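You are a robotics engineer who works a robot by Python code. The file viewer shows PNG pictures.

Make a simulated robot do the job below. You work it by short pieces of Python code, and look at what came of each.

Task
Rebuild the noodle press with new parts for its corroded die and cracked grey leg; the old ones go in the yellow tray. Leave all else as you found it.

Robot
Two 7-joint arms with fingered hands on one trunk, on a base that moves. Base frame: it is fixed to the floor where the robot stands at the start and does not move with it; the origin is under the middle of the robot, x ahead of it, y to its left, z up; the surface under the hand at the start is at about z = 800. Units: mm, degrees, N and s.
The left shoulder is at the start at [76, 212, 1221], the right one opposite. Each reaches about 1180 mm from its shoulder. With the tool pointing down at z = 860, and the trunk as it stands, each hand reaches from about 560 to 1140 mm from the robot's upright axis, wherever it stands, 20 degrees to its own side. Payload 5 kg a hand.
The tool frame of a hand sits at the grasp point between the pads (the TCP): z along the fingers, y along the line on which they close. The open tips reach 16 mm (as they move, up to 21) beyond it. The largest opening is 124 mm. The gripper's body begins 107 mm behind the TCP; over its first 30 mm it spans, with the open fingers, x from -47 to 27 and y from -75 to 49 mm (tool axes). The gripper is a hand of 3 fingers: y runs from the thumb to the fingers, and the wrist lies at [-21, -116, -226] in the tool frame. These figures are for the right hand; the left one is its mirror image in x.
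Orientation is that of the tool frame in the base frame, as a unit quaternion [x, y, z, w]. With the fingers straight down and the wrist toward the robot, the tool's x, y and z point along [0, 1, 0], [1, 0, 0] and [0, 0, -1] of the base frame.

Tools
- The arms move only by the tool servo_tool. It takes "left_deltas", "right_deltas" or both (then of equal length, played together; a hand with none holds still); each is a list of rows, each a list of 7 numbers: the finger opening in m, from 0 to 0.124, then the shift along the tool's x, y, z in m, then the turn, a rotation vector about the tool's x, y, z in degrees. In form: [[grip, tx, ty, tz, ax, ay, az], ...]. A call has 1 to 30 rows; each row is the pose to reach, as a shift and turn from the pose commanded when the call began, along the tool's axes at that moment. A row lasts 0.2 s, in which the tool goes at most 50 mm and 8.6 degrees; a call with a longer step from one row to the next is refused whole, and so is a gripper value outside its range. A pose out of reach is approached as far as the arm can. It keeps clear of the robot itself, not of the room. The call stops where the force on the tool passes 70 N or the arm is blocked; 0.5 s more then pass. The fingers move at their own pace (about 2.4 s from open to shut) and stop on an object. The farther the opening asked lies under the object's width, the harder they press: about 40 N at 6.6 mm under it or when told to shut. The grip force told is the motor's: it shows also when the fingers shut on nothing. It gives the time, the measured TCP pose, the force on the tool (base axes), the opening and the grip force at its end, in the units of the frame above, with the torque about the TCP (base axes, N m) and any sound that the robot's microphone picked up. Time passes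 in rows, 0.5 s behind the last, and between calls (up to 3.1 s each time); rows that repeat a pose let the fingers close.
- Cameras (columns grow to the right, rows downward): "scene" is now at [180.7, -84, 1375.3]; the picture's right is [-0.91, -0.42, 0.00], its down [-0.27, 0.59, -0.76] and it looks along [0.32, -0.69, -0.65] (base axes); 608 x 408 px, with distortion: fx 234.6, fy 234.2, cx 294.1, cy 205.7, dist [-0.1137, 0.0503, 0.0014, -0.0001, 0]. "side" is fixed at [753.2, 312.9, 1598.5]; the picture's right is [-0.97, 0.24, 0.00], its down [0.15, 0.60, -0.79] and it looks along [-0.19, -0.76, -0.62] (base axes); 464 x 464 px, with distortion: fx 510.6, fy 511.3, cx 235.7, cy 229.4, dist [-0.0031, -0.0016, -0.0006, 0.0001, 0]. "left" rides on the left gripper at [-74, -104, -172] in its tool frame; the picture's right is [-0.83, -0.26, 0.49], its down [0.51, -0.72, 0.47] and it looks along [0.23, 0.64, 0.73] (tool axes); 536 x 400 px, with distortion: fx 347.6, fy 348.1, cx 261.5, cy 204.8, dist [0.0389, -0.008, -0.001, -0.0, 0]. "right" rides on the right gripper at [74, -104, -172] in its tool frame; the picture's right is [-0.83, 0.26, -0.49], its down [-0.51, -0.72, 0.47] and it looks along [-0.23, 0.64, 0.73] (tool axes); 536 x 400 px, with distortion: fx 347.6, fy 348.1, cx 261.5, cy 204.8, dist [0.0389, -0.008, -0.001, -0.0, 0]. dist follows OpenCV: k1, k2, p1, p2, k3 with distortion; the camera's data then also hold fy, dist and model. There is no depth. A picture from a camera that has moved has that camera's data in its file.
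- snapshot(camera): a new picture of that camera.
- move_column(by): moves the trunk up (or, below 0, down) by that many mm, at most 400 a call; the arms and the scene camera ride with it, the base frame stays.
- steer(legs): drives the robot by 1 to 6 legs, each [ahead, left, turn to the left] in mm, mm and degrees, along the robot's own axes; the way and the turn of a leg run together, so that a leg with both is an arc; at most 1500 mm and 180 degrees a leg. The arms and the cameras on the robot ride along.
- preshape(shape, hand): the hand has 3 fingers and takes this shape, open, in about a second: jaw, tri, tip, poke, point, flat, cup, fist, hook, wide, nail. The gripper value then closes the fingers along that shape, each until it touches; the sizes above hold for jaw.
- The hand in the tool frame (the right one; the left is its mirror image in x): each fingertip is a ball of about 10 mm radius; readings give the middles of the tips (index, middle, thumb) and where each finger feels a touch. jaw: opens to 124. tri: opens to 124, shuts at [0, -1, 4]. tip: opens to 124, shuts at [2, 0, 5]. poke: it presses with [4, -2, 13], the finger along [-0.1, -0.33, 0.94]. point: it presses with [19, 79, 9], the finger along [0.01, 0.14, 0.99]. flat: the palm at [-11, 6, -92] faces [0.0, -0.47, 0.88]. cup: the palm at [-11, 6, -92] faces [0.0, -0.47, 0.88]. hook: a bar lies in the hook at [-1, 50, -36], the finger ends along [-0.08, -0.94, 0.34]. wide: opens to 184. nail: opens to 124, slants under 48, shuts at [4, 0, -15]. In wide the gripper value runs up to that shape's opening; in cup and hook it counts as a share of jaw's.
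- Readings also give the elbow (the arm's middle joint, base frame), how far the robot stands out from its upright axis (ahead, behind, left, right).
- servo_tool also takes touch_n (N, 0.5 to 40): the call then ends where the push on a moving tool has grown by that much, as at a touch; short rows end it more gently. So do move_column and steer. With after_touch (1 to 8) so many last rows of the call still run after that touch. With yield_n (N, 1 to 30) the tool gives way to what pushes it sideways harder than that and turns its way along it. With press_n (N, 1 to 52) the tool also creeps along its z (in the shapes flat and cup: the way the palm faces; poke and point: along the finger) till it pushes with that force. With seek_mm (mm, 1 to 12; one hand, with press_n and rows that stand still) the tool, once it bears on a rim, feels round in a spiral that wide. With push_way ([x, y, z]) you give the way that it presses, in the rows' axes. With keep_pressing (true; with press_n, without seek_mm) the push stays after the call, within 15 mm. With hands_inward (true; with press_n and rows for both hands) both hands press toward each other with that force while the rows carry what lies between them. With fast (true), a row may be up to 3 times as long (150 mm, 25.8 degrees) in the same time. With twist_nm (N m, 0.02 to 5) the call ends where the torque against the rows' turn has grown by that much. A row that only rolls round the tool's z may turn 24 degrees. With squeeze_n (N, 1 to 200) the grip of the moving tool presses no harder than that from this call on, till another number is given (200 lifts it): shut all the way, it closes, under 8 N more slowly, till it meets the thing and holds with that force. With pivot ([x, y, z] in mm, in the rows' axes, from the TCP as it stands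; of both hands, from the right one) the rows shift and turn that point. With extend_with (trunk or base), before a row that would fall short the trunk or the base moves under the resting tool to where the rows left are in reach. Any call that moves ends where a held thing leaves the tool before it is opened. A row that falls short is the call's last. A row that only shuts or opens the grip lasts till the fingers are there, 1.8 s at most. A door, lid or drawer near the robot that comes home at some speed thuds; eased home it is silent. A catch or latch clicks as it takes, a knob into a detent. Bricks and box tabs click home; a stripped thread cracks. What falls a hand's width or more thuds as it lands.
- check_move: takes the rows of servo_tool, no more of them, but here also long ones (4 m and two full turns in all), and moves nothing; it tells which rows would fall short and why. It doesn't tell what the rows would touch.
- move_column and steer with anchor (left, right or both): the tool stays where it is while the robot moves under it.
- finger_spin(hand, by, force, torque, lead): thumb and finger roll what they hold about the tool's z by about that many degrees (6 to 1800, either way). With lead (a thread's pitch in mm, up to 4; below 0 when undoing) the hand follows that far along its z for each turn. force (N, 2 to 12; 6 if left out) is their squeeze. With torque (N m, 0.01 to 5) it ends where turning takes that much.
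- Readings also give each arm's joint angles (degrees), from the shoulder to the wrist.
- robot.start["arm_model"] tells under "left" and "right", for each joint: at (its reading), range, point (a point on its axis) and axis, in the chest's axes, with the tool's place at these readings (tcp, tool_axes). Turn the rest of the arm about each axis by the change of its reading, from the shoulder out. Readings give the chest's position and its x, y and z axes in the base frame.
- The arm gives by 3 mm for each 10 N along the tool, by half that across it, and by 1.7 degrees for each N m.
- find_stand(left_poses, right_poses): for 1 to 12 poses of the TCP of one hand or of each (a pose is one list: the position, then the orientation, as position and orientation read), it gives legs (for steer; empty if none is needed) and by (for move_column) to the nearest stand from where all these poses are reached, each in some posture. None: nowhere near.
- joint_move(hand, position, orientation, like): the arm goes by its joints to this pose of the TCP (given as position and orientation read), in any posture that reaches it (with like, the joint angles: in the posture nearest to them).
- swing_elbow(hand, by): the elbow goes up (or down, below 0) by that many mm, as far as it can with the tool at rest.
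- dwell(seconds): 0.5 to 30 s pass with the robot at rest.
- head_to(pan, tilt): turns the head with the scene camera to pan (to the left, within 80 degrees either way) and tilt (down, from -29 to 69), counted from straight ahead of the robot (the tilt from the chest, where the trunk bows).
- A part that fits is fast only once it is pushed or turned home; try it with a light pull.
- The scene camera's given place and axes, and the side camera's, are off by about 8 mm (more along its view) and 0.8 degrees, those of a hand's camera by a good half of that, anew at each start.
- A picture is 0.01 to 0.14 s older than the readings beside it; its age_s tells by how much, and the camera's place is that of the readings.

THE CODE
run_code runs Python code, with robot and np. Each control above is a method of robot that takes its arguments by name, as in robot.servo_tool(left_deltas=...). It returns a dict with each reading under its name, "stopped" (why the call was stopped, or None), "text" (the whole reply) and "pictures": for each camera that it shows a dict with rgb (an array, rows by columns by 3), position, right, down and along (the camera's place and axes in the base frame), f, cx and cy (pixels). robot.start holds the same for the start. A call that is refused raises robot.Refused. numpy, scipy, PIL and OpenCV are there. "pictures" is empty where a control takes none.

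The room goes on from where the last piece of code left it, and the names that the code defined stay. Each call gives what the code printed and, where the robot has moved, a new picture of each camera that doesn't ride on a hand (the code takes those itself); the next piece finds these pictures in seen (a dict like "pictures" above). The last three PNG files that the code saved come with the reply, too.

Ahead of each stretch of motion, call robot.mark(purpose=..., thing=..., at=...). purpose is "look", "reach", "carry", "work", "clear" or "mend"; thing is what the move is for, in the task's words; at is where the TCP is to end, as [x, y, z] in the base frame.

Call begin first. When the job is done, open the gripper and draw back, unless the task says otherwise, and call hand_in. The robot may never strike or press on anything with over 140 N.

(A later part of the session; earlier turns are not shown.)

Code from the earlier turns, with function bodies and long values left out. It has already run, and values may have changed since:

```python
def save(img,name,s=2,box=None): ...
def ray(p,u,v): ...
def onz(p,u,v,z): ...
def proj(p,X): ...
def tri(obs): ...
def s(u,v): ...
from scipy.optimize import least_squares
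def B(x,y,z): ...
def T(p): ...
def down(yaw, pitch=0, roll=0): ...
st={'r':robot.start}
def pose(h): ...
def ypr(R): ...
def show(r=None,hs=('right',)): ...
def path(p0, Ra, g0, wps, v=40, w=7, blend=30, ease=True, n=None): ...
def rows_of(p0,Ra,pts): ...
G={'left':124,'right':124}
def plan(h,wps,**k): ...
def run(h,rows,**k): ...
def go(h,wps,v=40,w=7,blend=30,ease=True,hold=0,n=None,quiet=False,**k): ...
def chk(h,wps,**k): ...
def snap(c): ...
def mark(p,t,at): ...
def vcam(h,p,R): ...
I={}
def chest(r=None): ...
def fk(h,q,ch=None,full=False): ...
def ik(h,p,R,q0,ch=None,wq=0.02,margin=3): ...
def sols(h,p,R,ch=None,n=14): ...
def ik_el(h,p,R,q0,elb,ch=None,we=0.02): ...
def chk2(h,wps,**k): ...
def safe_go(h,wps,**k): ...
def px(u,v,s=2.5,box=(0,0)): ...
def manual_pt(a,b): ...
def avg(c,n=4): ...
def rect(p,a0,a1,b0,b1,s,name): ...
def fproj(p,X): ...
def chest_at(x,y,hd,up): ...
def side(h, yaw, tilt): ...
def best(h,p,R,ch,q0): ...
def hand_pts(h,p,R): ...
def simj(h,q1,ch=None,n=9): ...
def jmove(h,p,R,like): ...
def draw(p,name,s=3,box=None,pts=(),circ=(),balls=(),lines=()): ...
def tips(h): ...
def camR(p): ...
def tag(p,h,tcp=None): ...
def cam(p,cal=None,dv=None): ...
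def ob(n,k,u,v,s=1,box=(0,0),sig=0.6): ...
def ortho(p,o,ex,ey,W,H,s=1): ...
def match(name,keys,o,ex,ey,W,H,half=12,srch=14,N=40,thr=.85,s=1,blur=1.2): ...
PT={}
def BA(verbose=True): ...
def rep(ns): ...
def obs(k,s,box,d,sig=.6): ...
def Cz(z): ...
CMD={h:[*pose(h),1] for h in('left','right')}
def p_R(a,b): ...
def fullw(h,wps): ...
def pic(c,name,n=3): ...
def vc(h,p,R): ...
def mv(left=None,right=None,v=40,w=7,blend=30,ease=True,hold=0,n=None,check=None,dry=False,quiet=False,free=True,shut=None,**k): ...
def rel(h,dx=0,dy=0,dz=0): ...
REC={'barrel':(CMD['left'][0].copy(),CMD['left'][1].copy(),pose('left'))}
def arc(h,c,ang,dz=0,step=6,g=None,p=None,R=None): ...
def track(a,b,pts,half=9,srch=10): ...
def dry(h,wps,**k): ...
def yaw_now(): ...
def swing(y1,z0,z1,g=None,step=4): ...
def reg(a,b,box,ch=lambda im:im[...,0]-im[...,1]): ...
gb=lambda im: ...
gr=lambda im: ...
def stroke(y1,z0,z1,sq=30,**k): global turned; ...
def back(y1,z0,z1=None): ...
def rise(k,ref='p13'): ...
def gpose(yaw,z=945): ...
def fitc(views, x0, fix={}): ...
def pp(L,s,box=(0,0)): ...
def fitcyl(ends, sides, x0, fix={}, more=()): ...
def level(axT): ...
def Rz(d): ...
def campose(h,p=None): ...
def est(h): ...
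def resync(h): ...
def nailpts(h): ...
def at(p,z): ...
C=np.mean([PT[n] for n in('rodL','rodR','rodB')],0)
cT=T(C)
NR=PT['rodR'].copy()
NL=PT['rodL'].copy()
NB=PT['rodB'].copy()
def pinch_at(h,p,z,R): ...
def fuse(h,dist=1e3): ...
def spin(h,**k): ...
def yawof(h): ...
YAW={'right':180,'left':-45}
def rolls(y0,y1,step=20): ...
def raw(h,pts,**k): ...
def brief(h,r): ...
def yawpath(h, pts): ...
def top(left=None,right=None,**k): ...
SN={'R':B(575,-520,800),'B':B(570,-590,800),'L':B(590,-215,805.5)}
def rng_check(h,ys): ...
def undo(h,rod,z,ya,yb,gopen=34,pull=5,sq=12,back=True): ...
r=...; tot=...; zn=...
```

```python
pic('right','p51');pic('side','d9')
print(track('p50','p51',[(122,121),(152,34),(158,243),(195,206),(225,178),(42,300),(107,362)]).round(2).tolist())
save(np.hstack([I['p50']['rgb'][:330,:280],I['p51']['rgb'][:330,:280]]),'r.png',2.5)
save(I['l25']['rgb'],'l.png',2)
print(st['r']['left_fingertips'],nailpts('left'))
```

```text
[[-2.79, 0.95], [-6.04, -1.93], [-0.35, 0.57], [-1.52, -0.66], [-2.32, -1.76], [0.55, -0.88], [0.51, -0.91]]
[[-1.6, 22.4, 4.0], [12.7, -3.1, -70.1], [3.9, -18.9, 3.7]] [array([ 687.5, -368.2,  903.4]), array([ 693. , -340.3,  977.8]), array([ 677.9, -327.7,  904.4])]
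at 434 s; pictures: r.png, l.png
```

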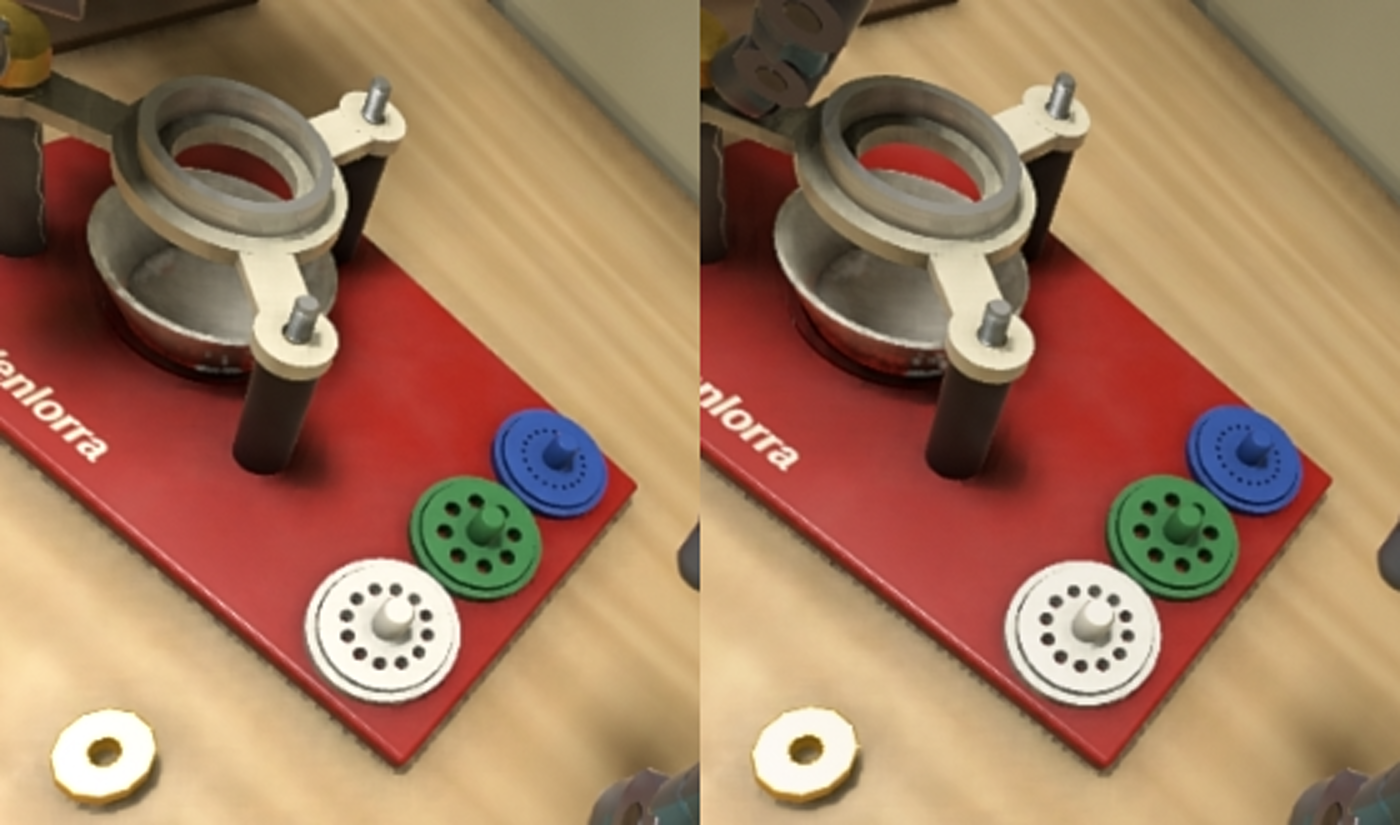

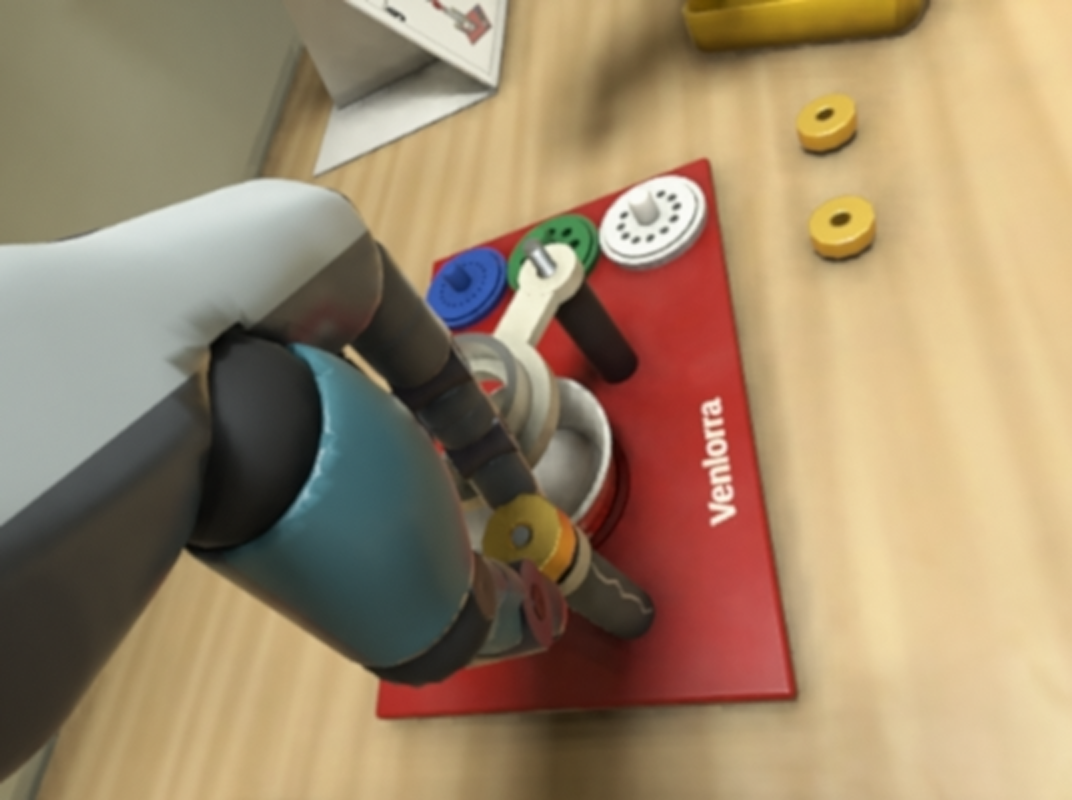

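```python
mark('mend','front left nut',rel('left',dz=38))
mv(left=[(rel('left',dz=2),None,20)],n=1,shut=36,quiet=True,free=False)
mv(left=[(rel('left',dz=36),down(-69),40)],v=20,quiet=True)
YAW['left']=-69
r=robot.preshape(shape='tri',hand='left');st['r']=r;G['left']=124;print(r['left_fingertips'])
pic('left','l26');pic('right','p52')
save(I['l26']['rgb'],'l.png',4,(200,100,430,380));save(I['p52']['rgb'],'r.png',5,(0,0,270,320))
```

```text
[[-10.3, 67.7, 4.7], [12.9, 68.0, 5.1], [0.6, -69.8, 2.8]]
at 442 s; pictures: scene, side, l.png, r.png
```

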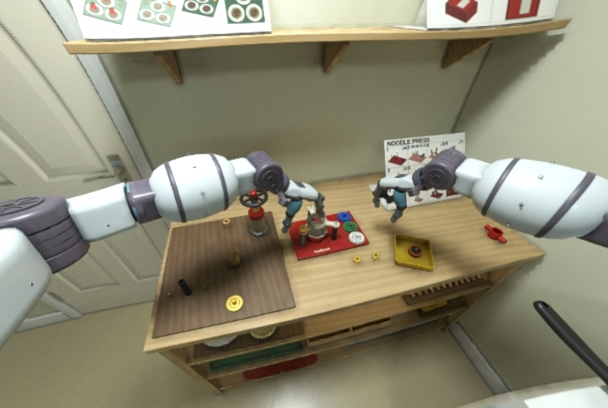

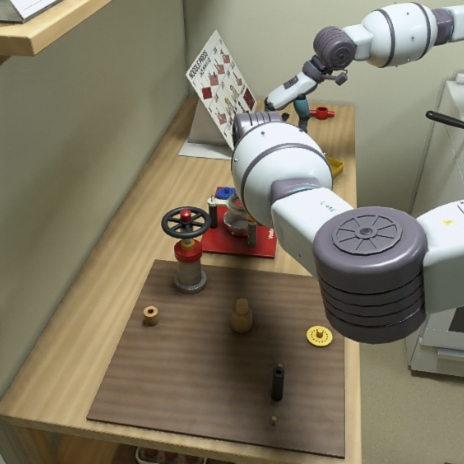

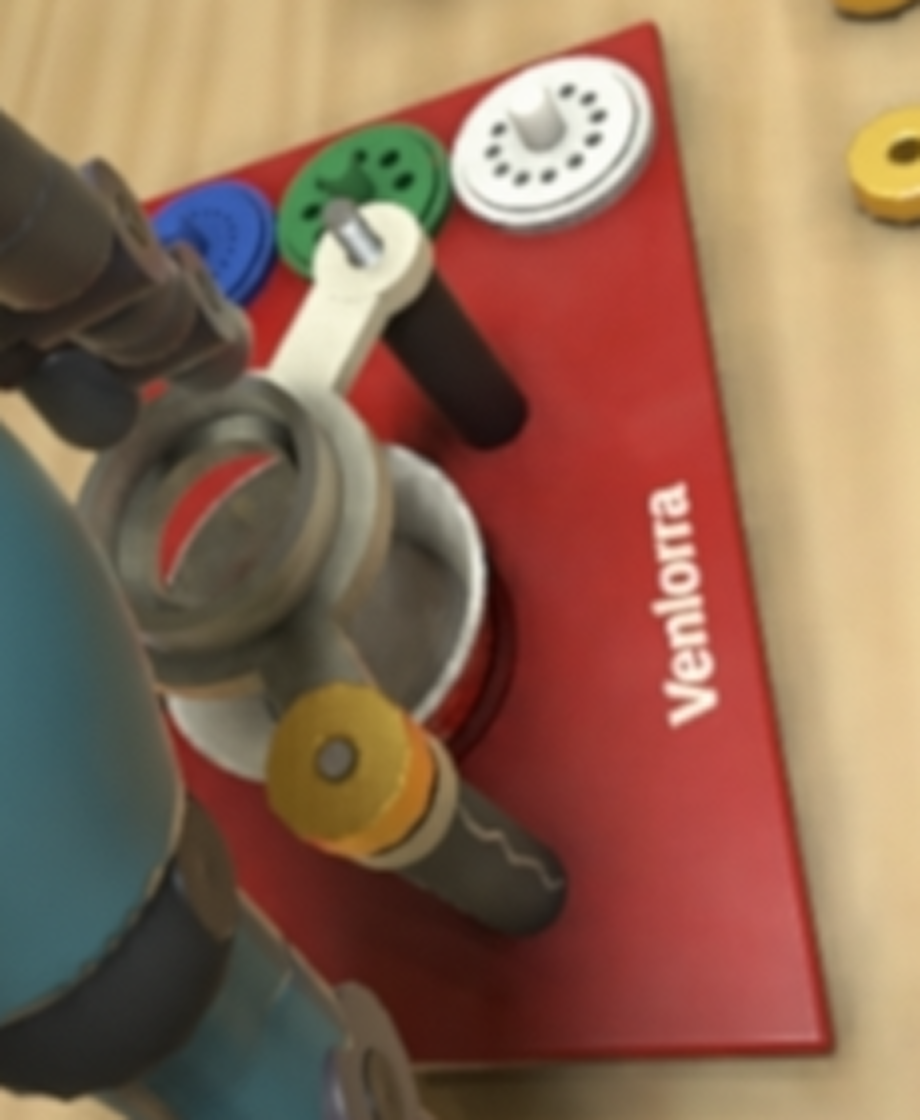

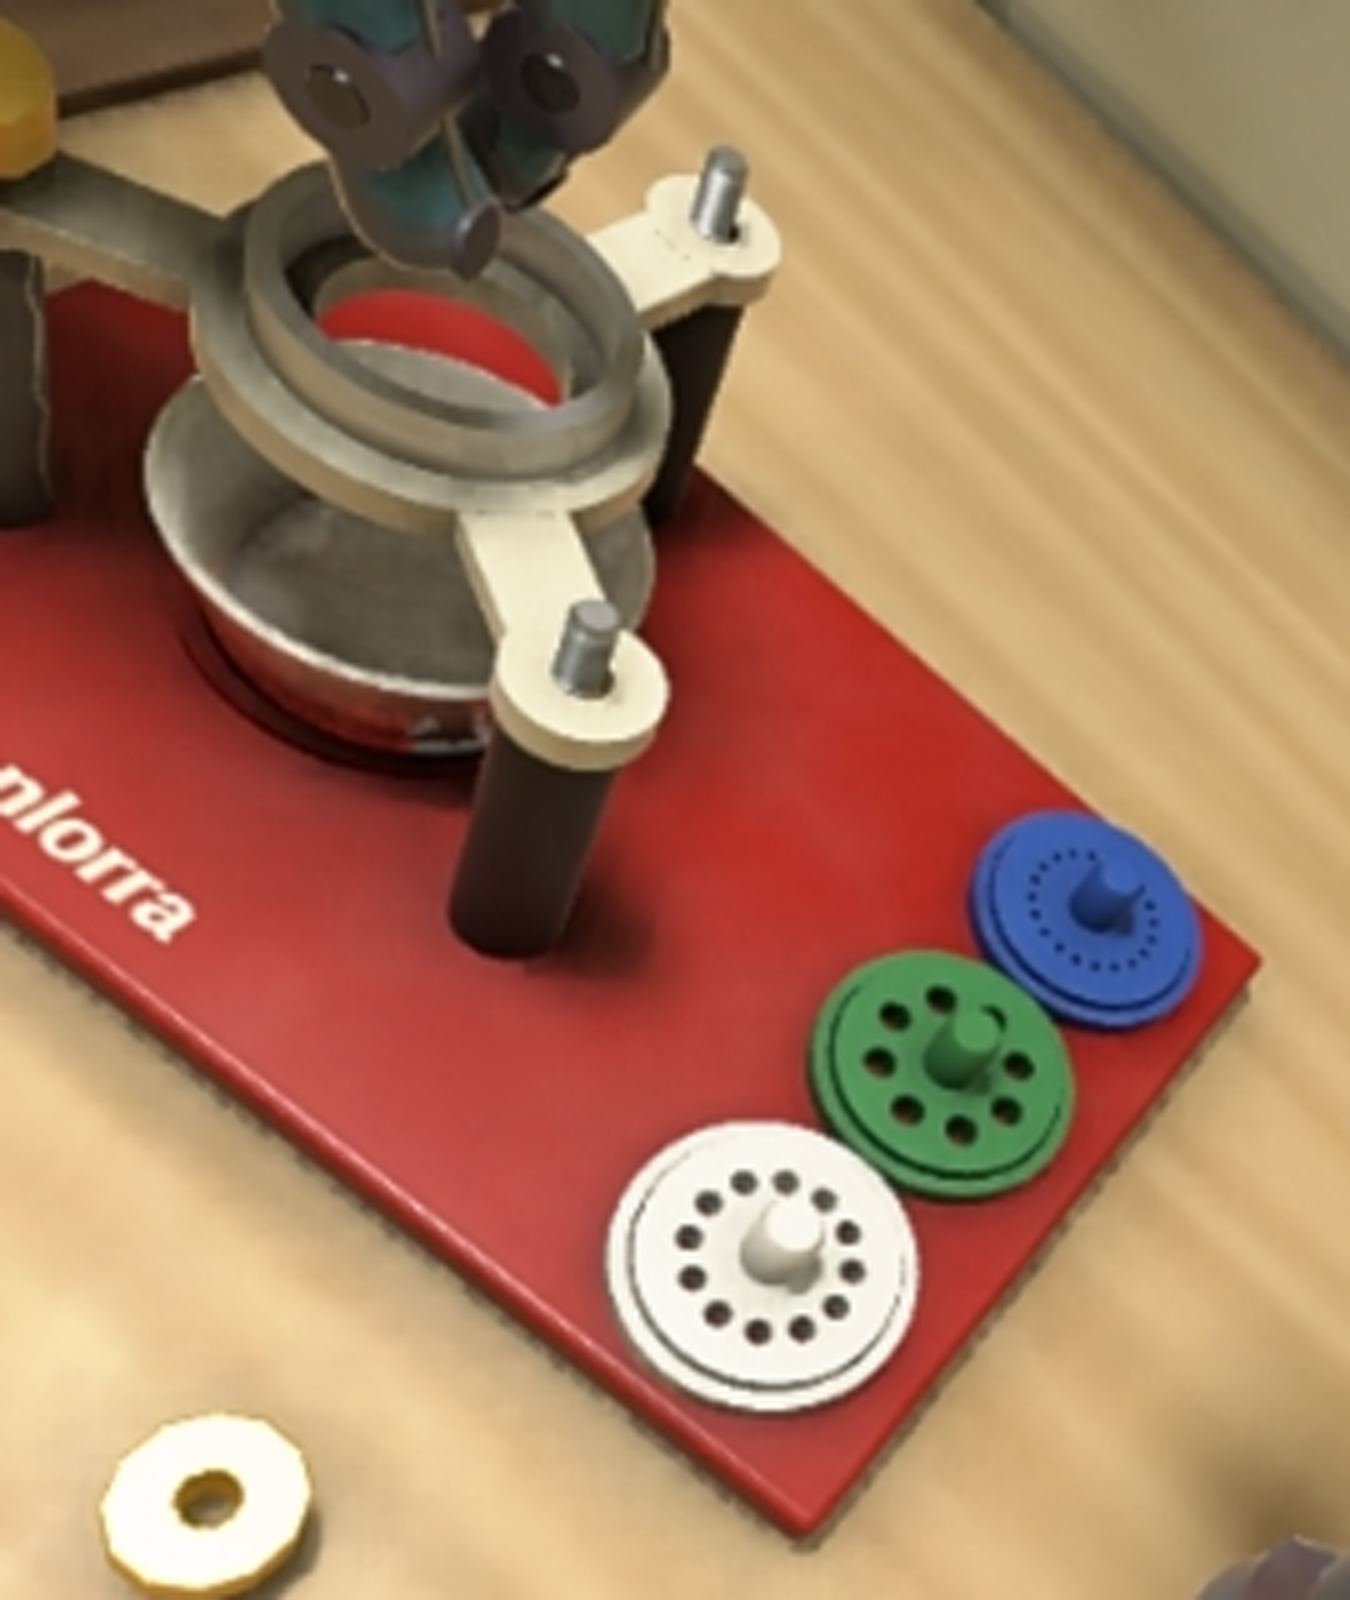

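```python
PT0={n:PT[n].copy() for n in PT};C0=C.copy()
PRESS=['rodL','rodR','rodB','baseFL','baseFR','baseBL','baseBR']
def fitpress(o,setit=True):
    global C,NL,NR,NB,cT,PX
    def X(n,x): return C0+Rz(x[2])@(PT0[n]-C0)+B(x[0],x[1],0)
    f=lambda x:np.concatenate([(fproj(cam(k),X(n,x))[0]-np.array(uv))*(1 if n[:3]=='rod' else .5) for k,n,uv in o])
    s=least_squares(f,[0,0,0.]);print('shift',s.x.round(2).tolist(),'res',s.fun.round(1).tolist())
    if setit:
        PX=s.x;NL,NR,NB=[X(n,s.x) for n in('rodL','rodR','rodB')];C=(NL+NR+NB)/3;cT=T(C);print('C',cT,'L',T(NL),'R',T(NR),'B',T(NB))
    return s.x
o=[('p52','rodR',px(594,617,5)),('p52','rodB',px(728,157,5)),('p52','baseBR',px(1263,960,5)),('p52','baseFR',px(808,1531,5)),
('l26','rodL',px(338,758,4,(200,100))),('l26','rodR',px(340,211,4,(200,100))),('l26','baseFL',px(826,1043,4,(200,100))),('l26','baseFR',px(652,24,4,(200,100))),
('l25','rodL',px(353,389,5,(190,190))),('l25','rodR',px(531,246,2)),('l25','baseFL',px(792,694,2)),('l25','baseBL',px(378,715,2))]
fitpress(o[:4],False);fitpress(o[4:8],False);fitpress(o[8:],False);fitpress(o)
mark('mend','front left nut',at(NL,907))
top(left=[(at(NL,936),-135,42),(at(NL,922),-150,38)],v=20)
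mv(left=[(at(NL,907),None,36)],v=10,hold=1,quiet=True);print(st['r']['left_fingertips'],nailpts('left'),T(pose('left')[0]))
mv(left=[(at(NL,907),None,34)],n=1,shut=0,hold=2,squeeze_n=12,free=False);print(st['r']['left_fingertips'])
```

```text
shift [-6.59, 2.18, 1.68] res [-0.1, -0.2, -0.1, 0.8, -0.2, -0.2, 0.0, -0.4]
shift [-6.89, 0.91, 1.83] res [-0.3, 0.1, -0.2, -0.2, 0.5, 0.3, -0.0, -0.7]
shift [-6.79, -0.26, 1.65] res [0.1, 0.1, -0.1, -0.1, 0.1, -0.1, -0.3, -0.2]
shift [-6.98, 0.88, 1.82] res [1.1, 1.1, 0.5, 1.7, 0.1, 0.0, 0.7, 0.1, -0.1, 0.1, -0.1, -0.3, 0.6, 0.2, 0.0, -0.7, 0.5, 1.6, -0.2, 0.9, 0.6, 0.6, -0.2, 0.7]
C [ 716.  -407.7  905.9] L [ 679.3 -348.1  906.1] R [ 682.8 -469.6  905.9] B [ 786.  -405.4  905.7]
left T [ 679.5 -350.5  921.7] ypr [-150.     0.3    0.1] F_T [-0.   0.5 -0.2] tq [0.03, -0.01, -0.03] gap 37.8 gf 0.0 q [90.1, 9.7, -82.5, 54.4, 110.9, -90.0, -99.8] elbT [ 494.    16.7 1201.7]
time_s: 445.2 | left joints allow a turn about the tool's z of: [80.0, -250.0]
[[-12.1, 28.3, 5.5], [12.1, 27.8, 5.6], [-0.7, -28.7, 3.6]] [array([ 647.7, -353. ,  899.5]), array([ 660.2, -373.7,  899.4]), array([ 702.7, -334.3,  901.2])] [ 678.3 -349.3  904.9]
left T [ 679.9 -347.6  905.2] ypr [-149.9    0.2    0.1] F_T [ 2.1  2.9 -0.4] tq [0.02, -0.02, 0.03] gap 18.0 gf 11.9 q [89.6, 9.5, -83.7, 53.4, 111.2, -89.1, -100.8] elbT [ 493.3   12.4 1195. ]
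time_s: 448.9 | left_mean force: [0.73, 0.38, 0.4] | left_touch: [[-10.1, 11.4, 4.3], [9.6, 10.4, 4.2], [-0.3, -13.6, 2.7]] | right_mean force: [-0.09, -0.03, 0.05] | left joints allow a turn about the tool's z of: [80.0, -250.0]
[[-13.2, 17.2, 5.4], [13.5, 18.0, 3.7], [-0.1, -22.6, 3.1]]
at 449 s; pictures: scene, side
```

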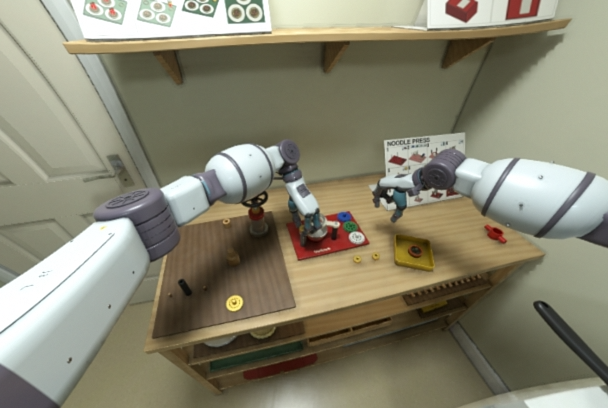

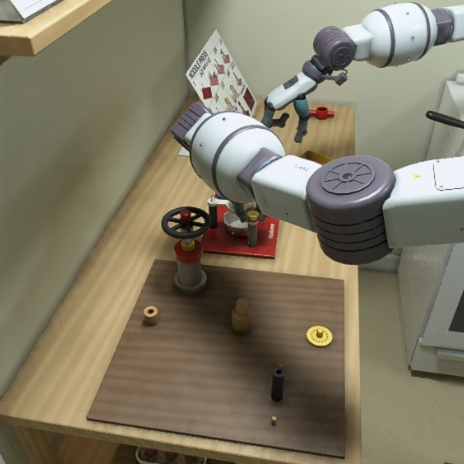

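```python
CMD['left'][0]=CMD['left'][0]+B(0,0,-1.2)
mark('work','front left nut',at(NL,912))
tot=271;zn=907.3
def sideF(r,h): return np.linalg.norm(np.array(r.get(h+'_mean force',r[h+'_wrist_force']))[:2])
r=undo('left',NL,zn,-150,55,pull=0,back=False);tot+=205;zn+=.7
for i in range(8):
    if r['stopped'] or sideF(r,'left')>9: break
    pl=5 if tot+205>1400 else 0
    r=undo('left',NL,zn,-150,55,pull=pl);tot+=205;zn+=.71
    if pl and r['left_mean force'][2]>-2.2: break
print(tot,r.get('left_touch'))
save(pic('left','l27')['rgb'],'l.png',5,(190,190,340,370))
```

```text
left T [ 665.3 -353.4  906.2] yaw -84.4 mF [-11.7  -1.8  -0.7] tq [-0.07, 0.14, -0.17] gap 17.8 t 450.8 stopped in row 8 (left hand): the held thing left the tool; the commanded pose is now the measured one ['stopped in row 8 (left hand): the held thing left the tool; the commanded pose is now the measured one']
476 [None, [16.5, 17.4, 16.3], [4.1, -11.0, 1.1]]
at 453 s; pictures: scene, side, l.png
```

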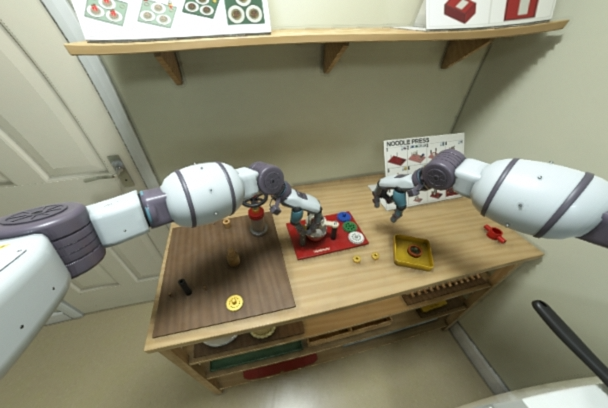

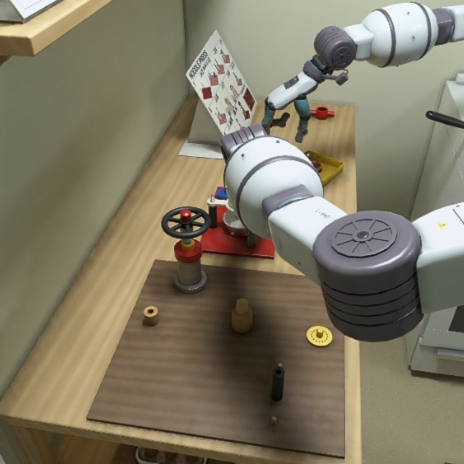

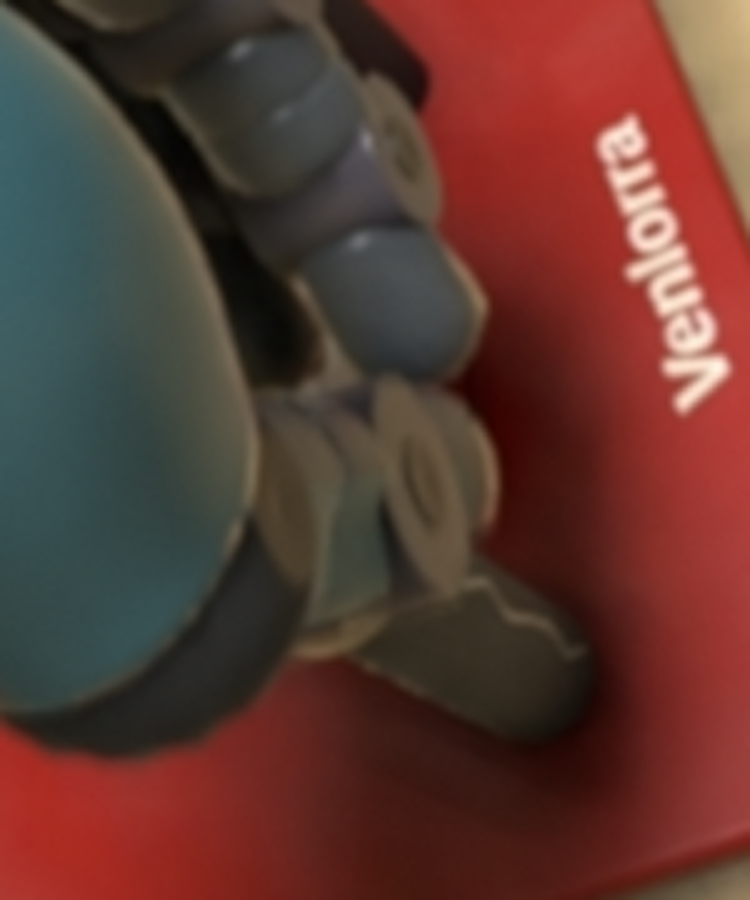

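```python
print(st['r']['left_fingertips'],nailpts('left'))
mark('mend','front left nut',at(NL,930))
YAW['left']=-84.4
mv(left=[(rel('left',2,1,4),None,18)],n=1,shut=40,quiet=True,free=False)
top(left=[(at(NL,928),-90,42)],v=12,hold=1)
pic('left','l28');pic('right','p53')
print(track('p52','p53',[(118,123),(145,31),(158,243),(195,206),(222,176),(42,300),(107,362)]).round(2).tolist())
save(I['l28']['rgb'],'l.png',2.5)
```

```text
[[-11.4, 10.1, 2.3], [11.4, 20.1, 5.5], [-3.8, -13.0, 1.0]] [array([ 654.9, -364.5,  904.1]), array([ 678.5, -372.2,  900.2]), array([ 660.2, -340.8,  905.4])]
left T [ 684.2 -345.1  927.3] ypr [-89.3  -0.2   0.1] F_T [ 0.1 -0.8  0.3] tq [-0.02, 0.02, 0.0] gap 41.4 gf 0.0 q [90.0, 25.8, -86.8, 81.9, 94.7, -51.4, -32.8] elbT [ 482.8  146.7 1209.9]
time_s: 455.8 | left joints allow a turn about the tool's z of: [140.0, -190.0]
[[0.05, -0.86], [-83.19, 124.13], [-0.3, -0.52], [0.03, -0.27], [0.17, -0.19], [0.08, -0.07], [0.08, -0.04]]
at 456 s; pictures: scene, side, l.png
```

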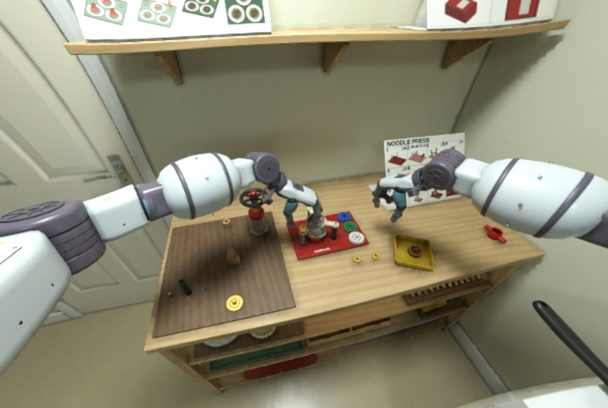

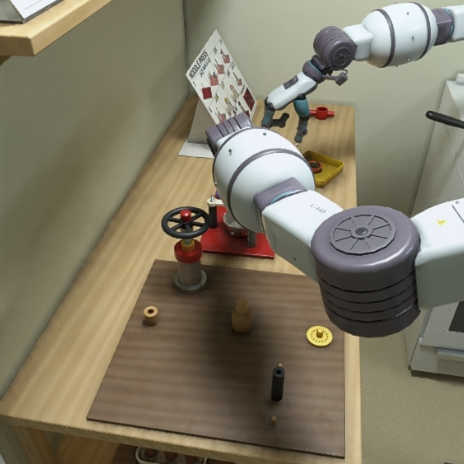

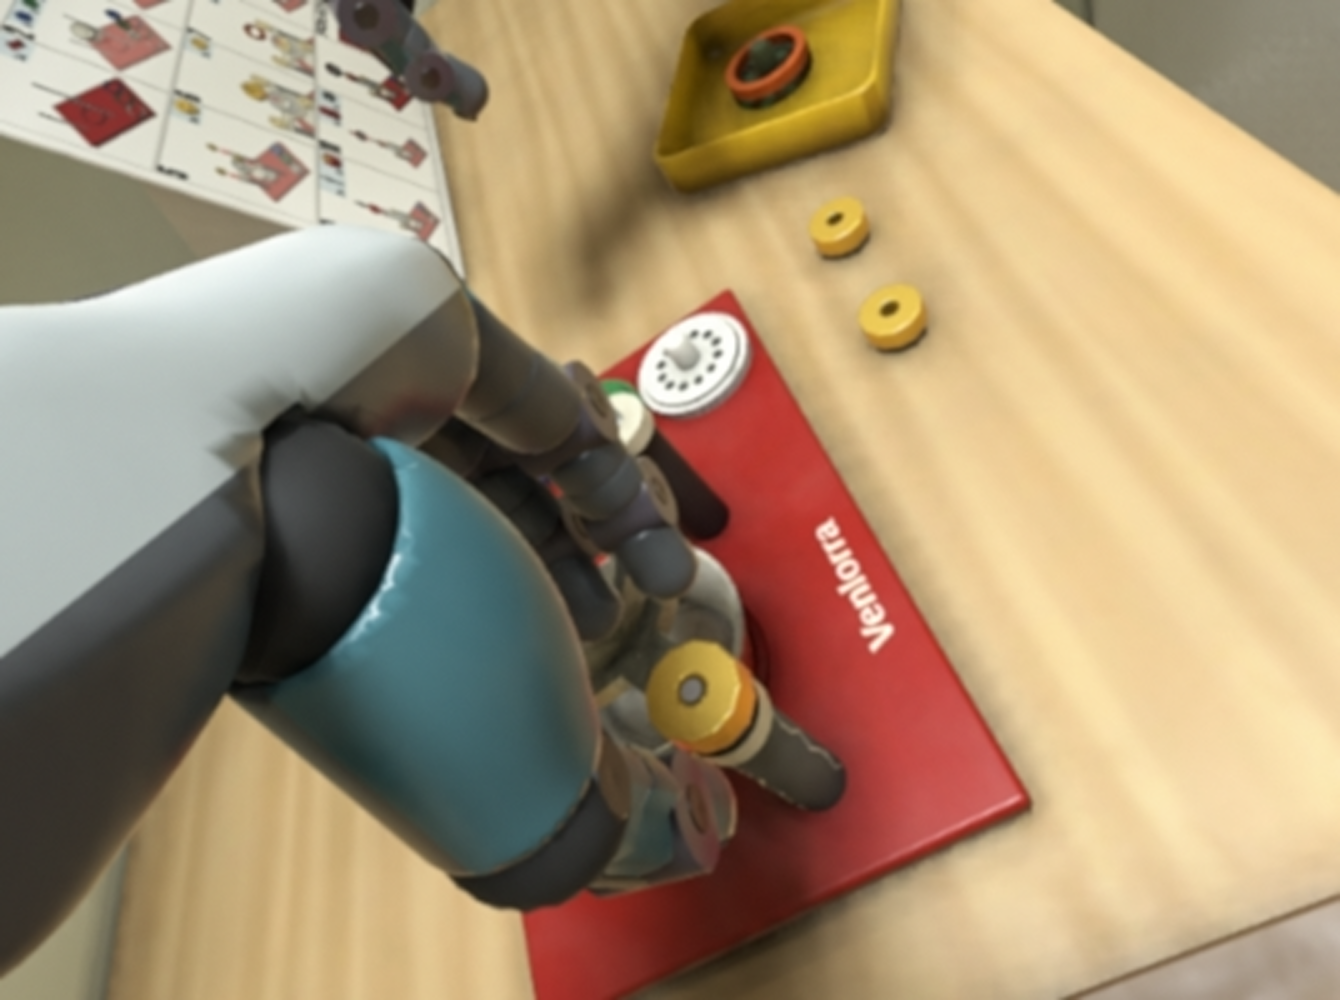

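```python
fitpress([('p53','rodR',np.array(px(594,617,5))+[.05,-.86]),('p53','baseFR',np.array(px(808,1531,5))+[-.3,-.5]),('l28','rodL',px(692,689,2.5)),('l28','baseFL',px(1030,797,2.5)),('l28','baseFR',px(729,290,2.5))])
resync('left')
mark('work','front left nut',at(NL,915))
top(left=[(at(NL,922),-140,38),(at(NL,911.3),-150,36)],v=14,blend=5,hold=1)
tot=337;zn=911.3
r=undo('left',NL,zn,-150,55,pull=0,back=False);tot+=205;zn+=.4
for i in range(8):
    if r['stopped'] or sideF(r,'left')>9: break
    pl=5 if tot+205>1400 else 0
    r=undo('left',NL,zn,-150,55,pull=pl,gopen=35);tot+=205;zn+=.4
    if pl and r['left_mean force'][2]>-2.2: break
print(tot,r.get('left_touch'))
save(pic('left','l29')['rgb'],'l.png',5,(190,190,340,370))
```

```text
shift [-6.47, 1.44, 1.5] res [0.6, 1.0, 0.3, 0.1, 0.6, 0.8, -0.0, 0.6, -0.2, -0.1]
C [ 716.5 -407.1  905.9] L [ 680.1 -347.3  906.1] R [ 683.  -468.8  905.9] B [ 786.5 -405.3  905.7]
left T [ 681. -348.  913.] ypr [-150.1   -0.    -0.5] F_T [-0.2  0.9  0.6] tq [0.0, -0.01, -0.03] gap 37.1 gf 0.0 q [90.2, 9.3, -84.1, 53.2, 111.6, -89.6, -100.6] elbT [ 496.7   11.8 1202.3]
time_s: 457.8 | left joints allow a turn about the tool's z of: [80.0, -250.0]
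left T [ 680.  -348.8  910.7] yaw 55.3 mF [-2.8 -2.9  2.4] tq [-0.05, 0.05, -0.02] gap 19.1 t 462.4 None []
   before grip: off [1.1 0.5 1.2] F [-0.7  0.6  0.4]
left T [ 682.4 -347.2  912.3] yaw 55.3 mF [-5.3  0.6  0.3] tq [0.01, 0.02, 0.01] gap 17.7 t 470.7 None []
   before grip: off [ 0.9  1.  -0.2] F [0.3 0.7 0.1]
left T [ 680.2 -347.9  912.6] yaw 55.3 mF [-5.1  1.4 -0.4] tq [-0.01, 0.04, -0.03] gap 21.2 t 479.1 None []
   before grip: off [-0.2 -0.5  0.6] F [-0.4  0.2  0.1]
left T [ 681.6 -346.7  912.5] yaw 55.0 mF [-1.3 -1.3  2.2] tq [-0.05, 0.01, -0.08] gap 14.8 t 487.6 None []
   before grip: off [ 1.3 -0.3 -0.3] F [-0.4  0.2 -0.5]
left T [ 680.5 -348.1  913.7] yaw 54.8 mF [-3.1 -2.6  2.1] tq [0.03, 0.02, -0.05] gap 17.7 t 496.6 None []
   before grip: off [1.2 0.9 0.1] F [-0.1 -0.4  0.2]
left T [ 681.4 -347.1  917. ] yaw 55.2 mF [-2.1 -0.4 -1.3] tq [-0.05, 0.04, 0.0] gap 18.6 t 505.4 None []
1567 [[-7.4, 11.2, 5.0], [8.5, 11.0, 4.8], [-1.8, -13.3, 4.6]]
at 505 s; pictures: scene, side, l.png
```

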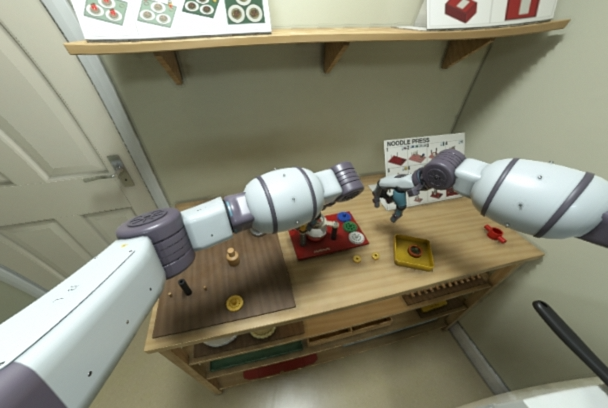

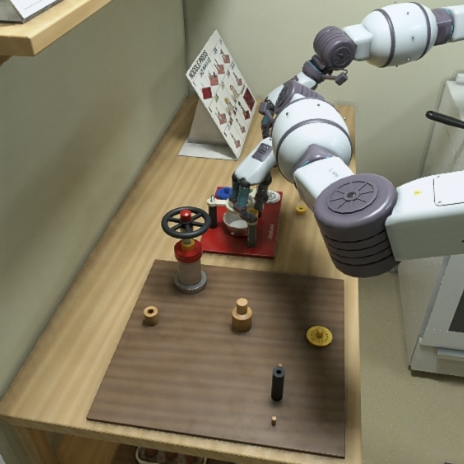

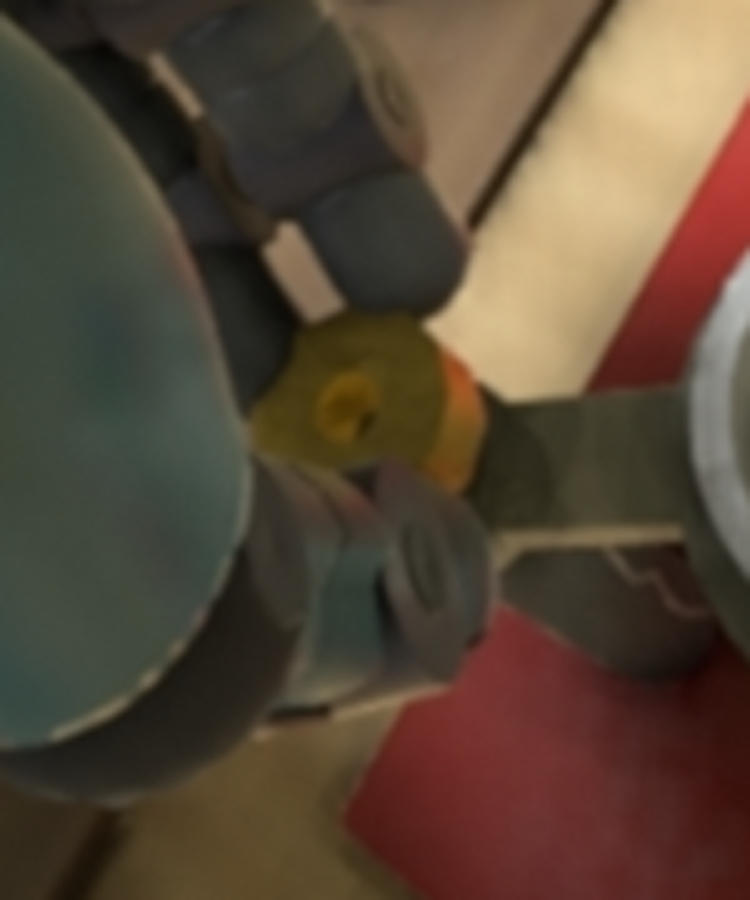

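```python
mark('reach','noodle press holder',Cz(905))
r=robot.preshape(shape='tri',hand='right');st['r']=r;G['right']=124;YAW['right']=15
mark('carry','front left nut',SN['L']+[0,0,17])
top(left=[(rel('left',dz=14),55,None),(rel('left',-15,20,35),40,None),(SN['L']+B(10,-10,100),-5,None),(SN['L']+[0,0,32],-15,None)],right=[(B(650,-610,965),18,110),(B(670,-560,975),28,90),(B(708,-440,965),40,74)],v=22,blend=20)
mv(left=[(SN['L']+[0,0,10],)],n=6,ease=False,touch_n=2.5)
pic('right','p54');pic('left','l30')
save(I['p54']['rgb'],'r.png',2.5)
```

```text
left T [ 591.1 -215.9  837.7] ypr [-14.8  -0.1   0.4] F_T [-1.   0.4  0.3] tq [0.01, 0.02, 0.0] gap 18.6 gf 12.0 q [90.6, 38.3, -106.6, 114.0, 27.6, -66.4, 88.6] elbT [ 444.7  249.9 1212.2]
right T [ 708.4 -440.6  965.9] ypr [39.3 -0.4  0.1] F_T [-0.5 -0.  -0.7] tq [0.02, -0.01, 0.0] gap 73.7 gf 0.1 q [83.0, 47.4, -73.3, 92.6, 77.5, -53.1, -5.3] elbT [ 253.8 -756.1 1205. ]
time_s: 510.2 | left_touch: [[-9.0, 12.7, 5.4], [8.3, 10.3, 5.5], [-2.8, -12.9, 3.6]] | left joints allow a turn about the tool's z of: [60.0, -100.0] | right joints allow a turn about the tool's z of: [170.0, -160.0]
STOPPED: stopped in row 5 (left hand): the force on the tool changed by as much as was asked; the commanded pose now lies on the row's line, as far along as the tool got
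left T [ 591.2 -214.8  825.3] ypr [-14.8  -0.1   0.3] F_T [ 0.4 -1.1  1.3] tq [-0.02, -0.02, 0.01] gap 18.2 gf 12.3 q [89.3, 38.1, -106.5, 113.1, 26.5, -66.0, 88.7] elbT [ 441.7  244.7 1208.8]
time_s: 511.8 | left_touch: [[-7.9, 13.7, 5.9], [9.3, 11.0, 5.2], [-2.7, -10.5, 2.8]] | left joints allow a turn about the tool's z of: [60.0, -100.0] | stopped in row 5 (left hand): the force on the tool changed by as much as was asked; the commanded pose now lies on the row's line, as far along as the tool got
at 512 s; pictures: scene, side, r.png
```

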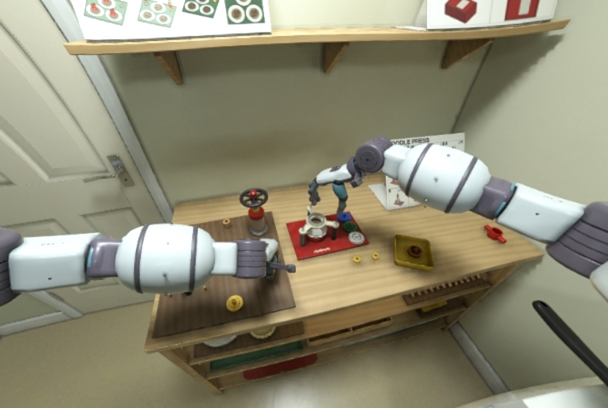

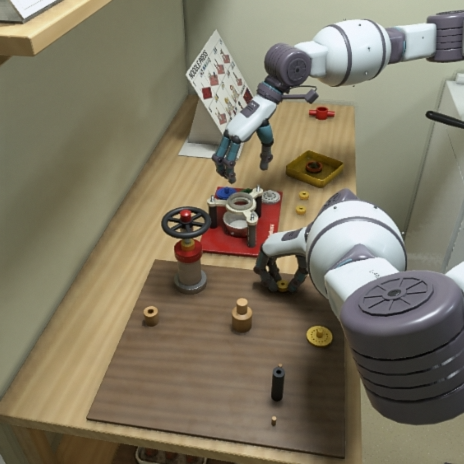

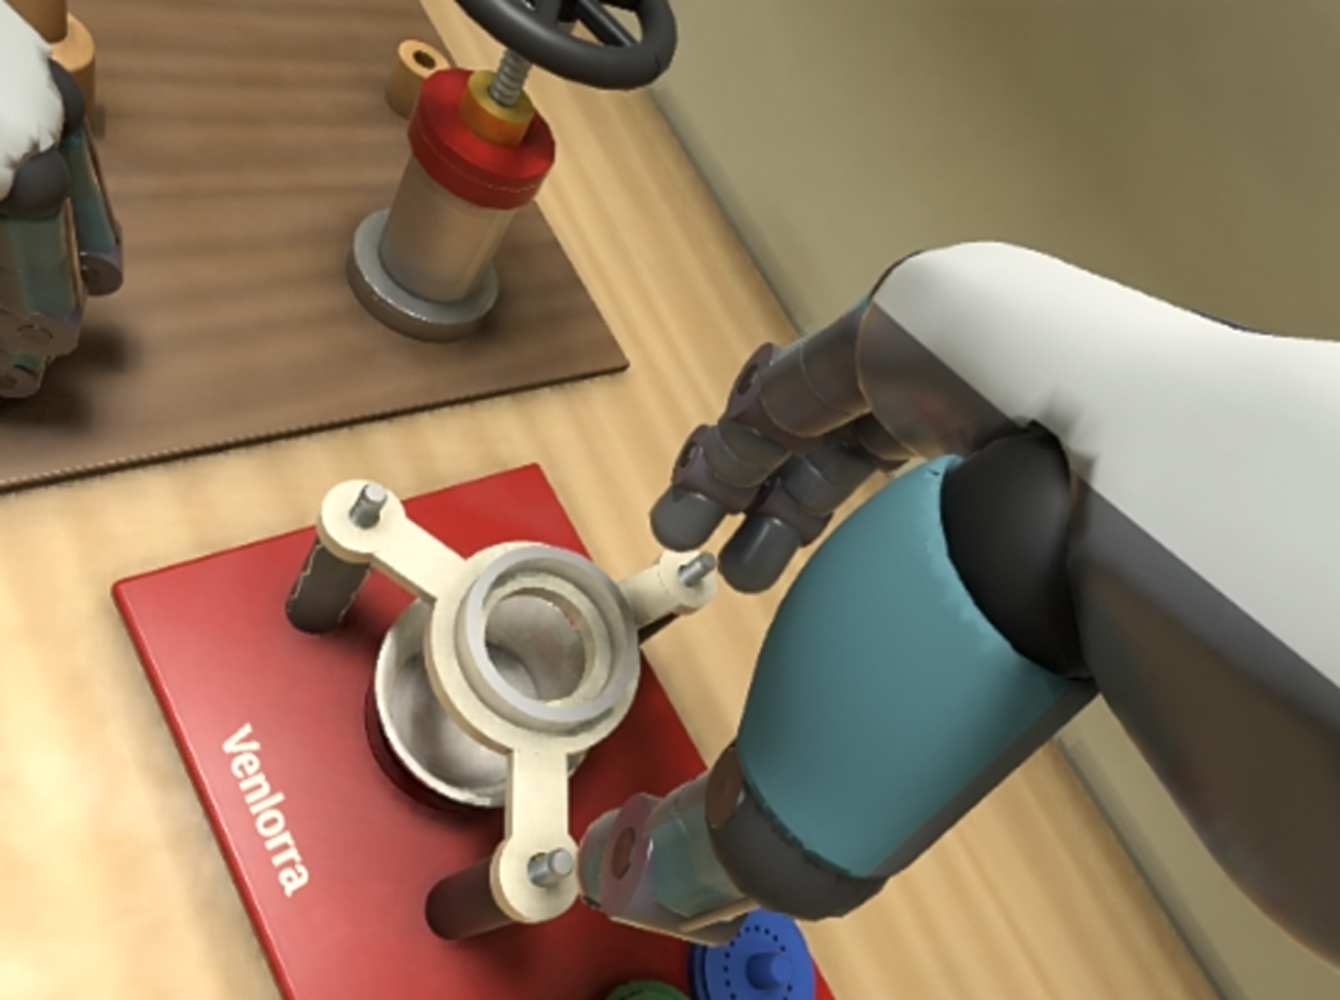

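```python
q=pic('right','p55');save(q['rgb'],'a.png',2.5)
q=pic('left','l31');save(q['rgb'],'b.png',2.5)
q=pic('side','d10');save(q['rgb'],'c.png',2.5)
```

```text
at 512 s; pictures: a.png, b.png, c.png
```

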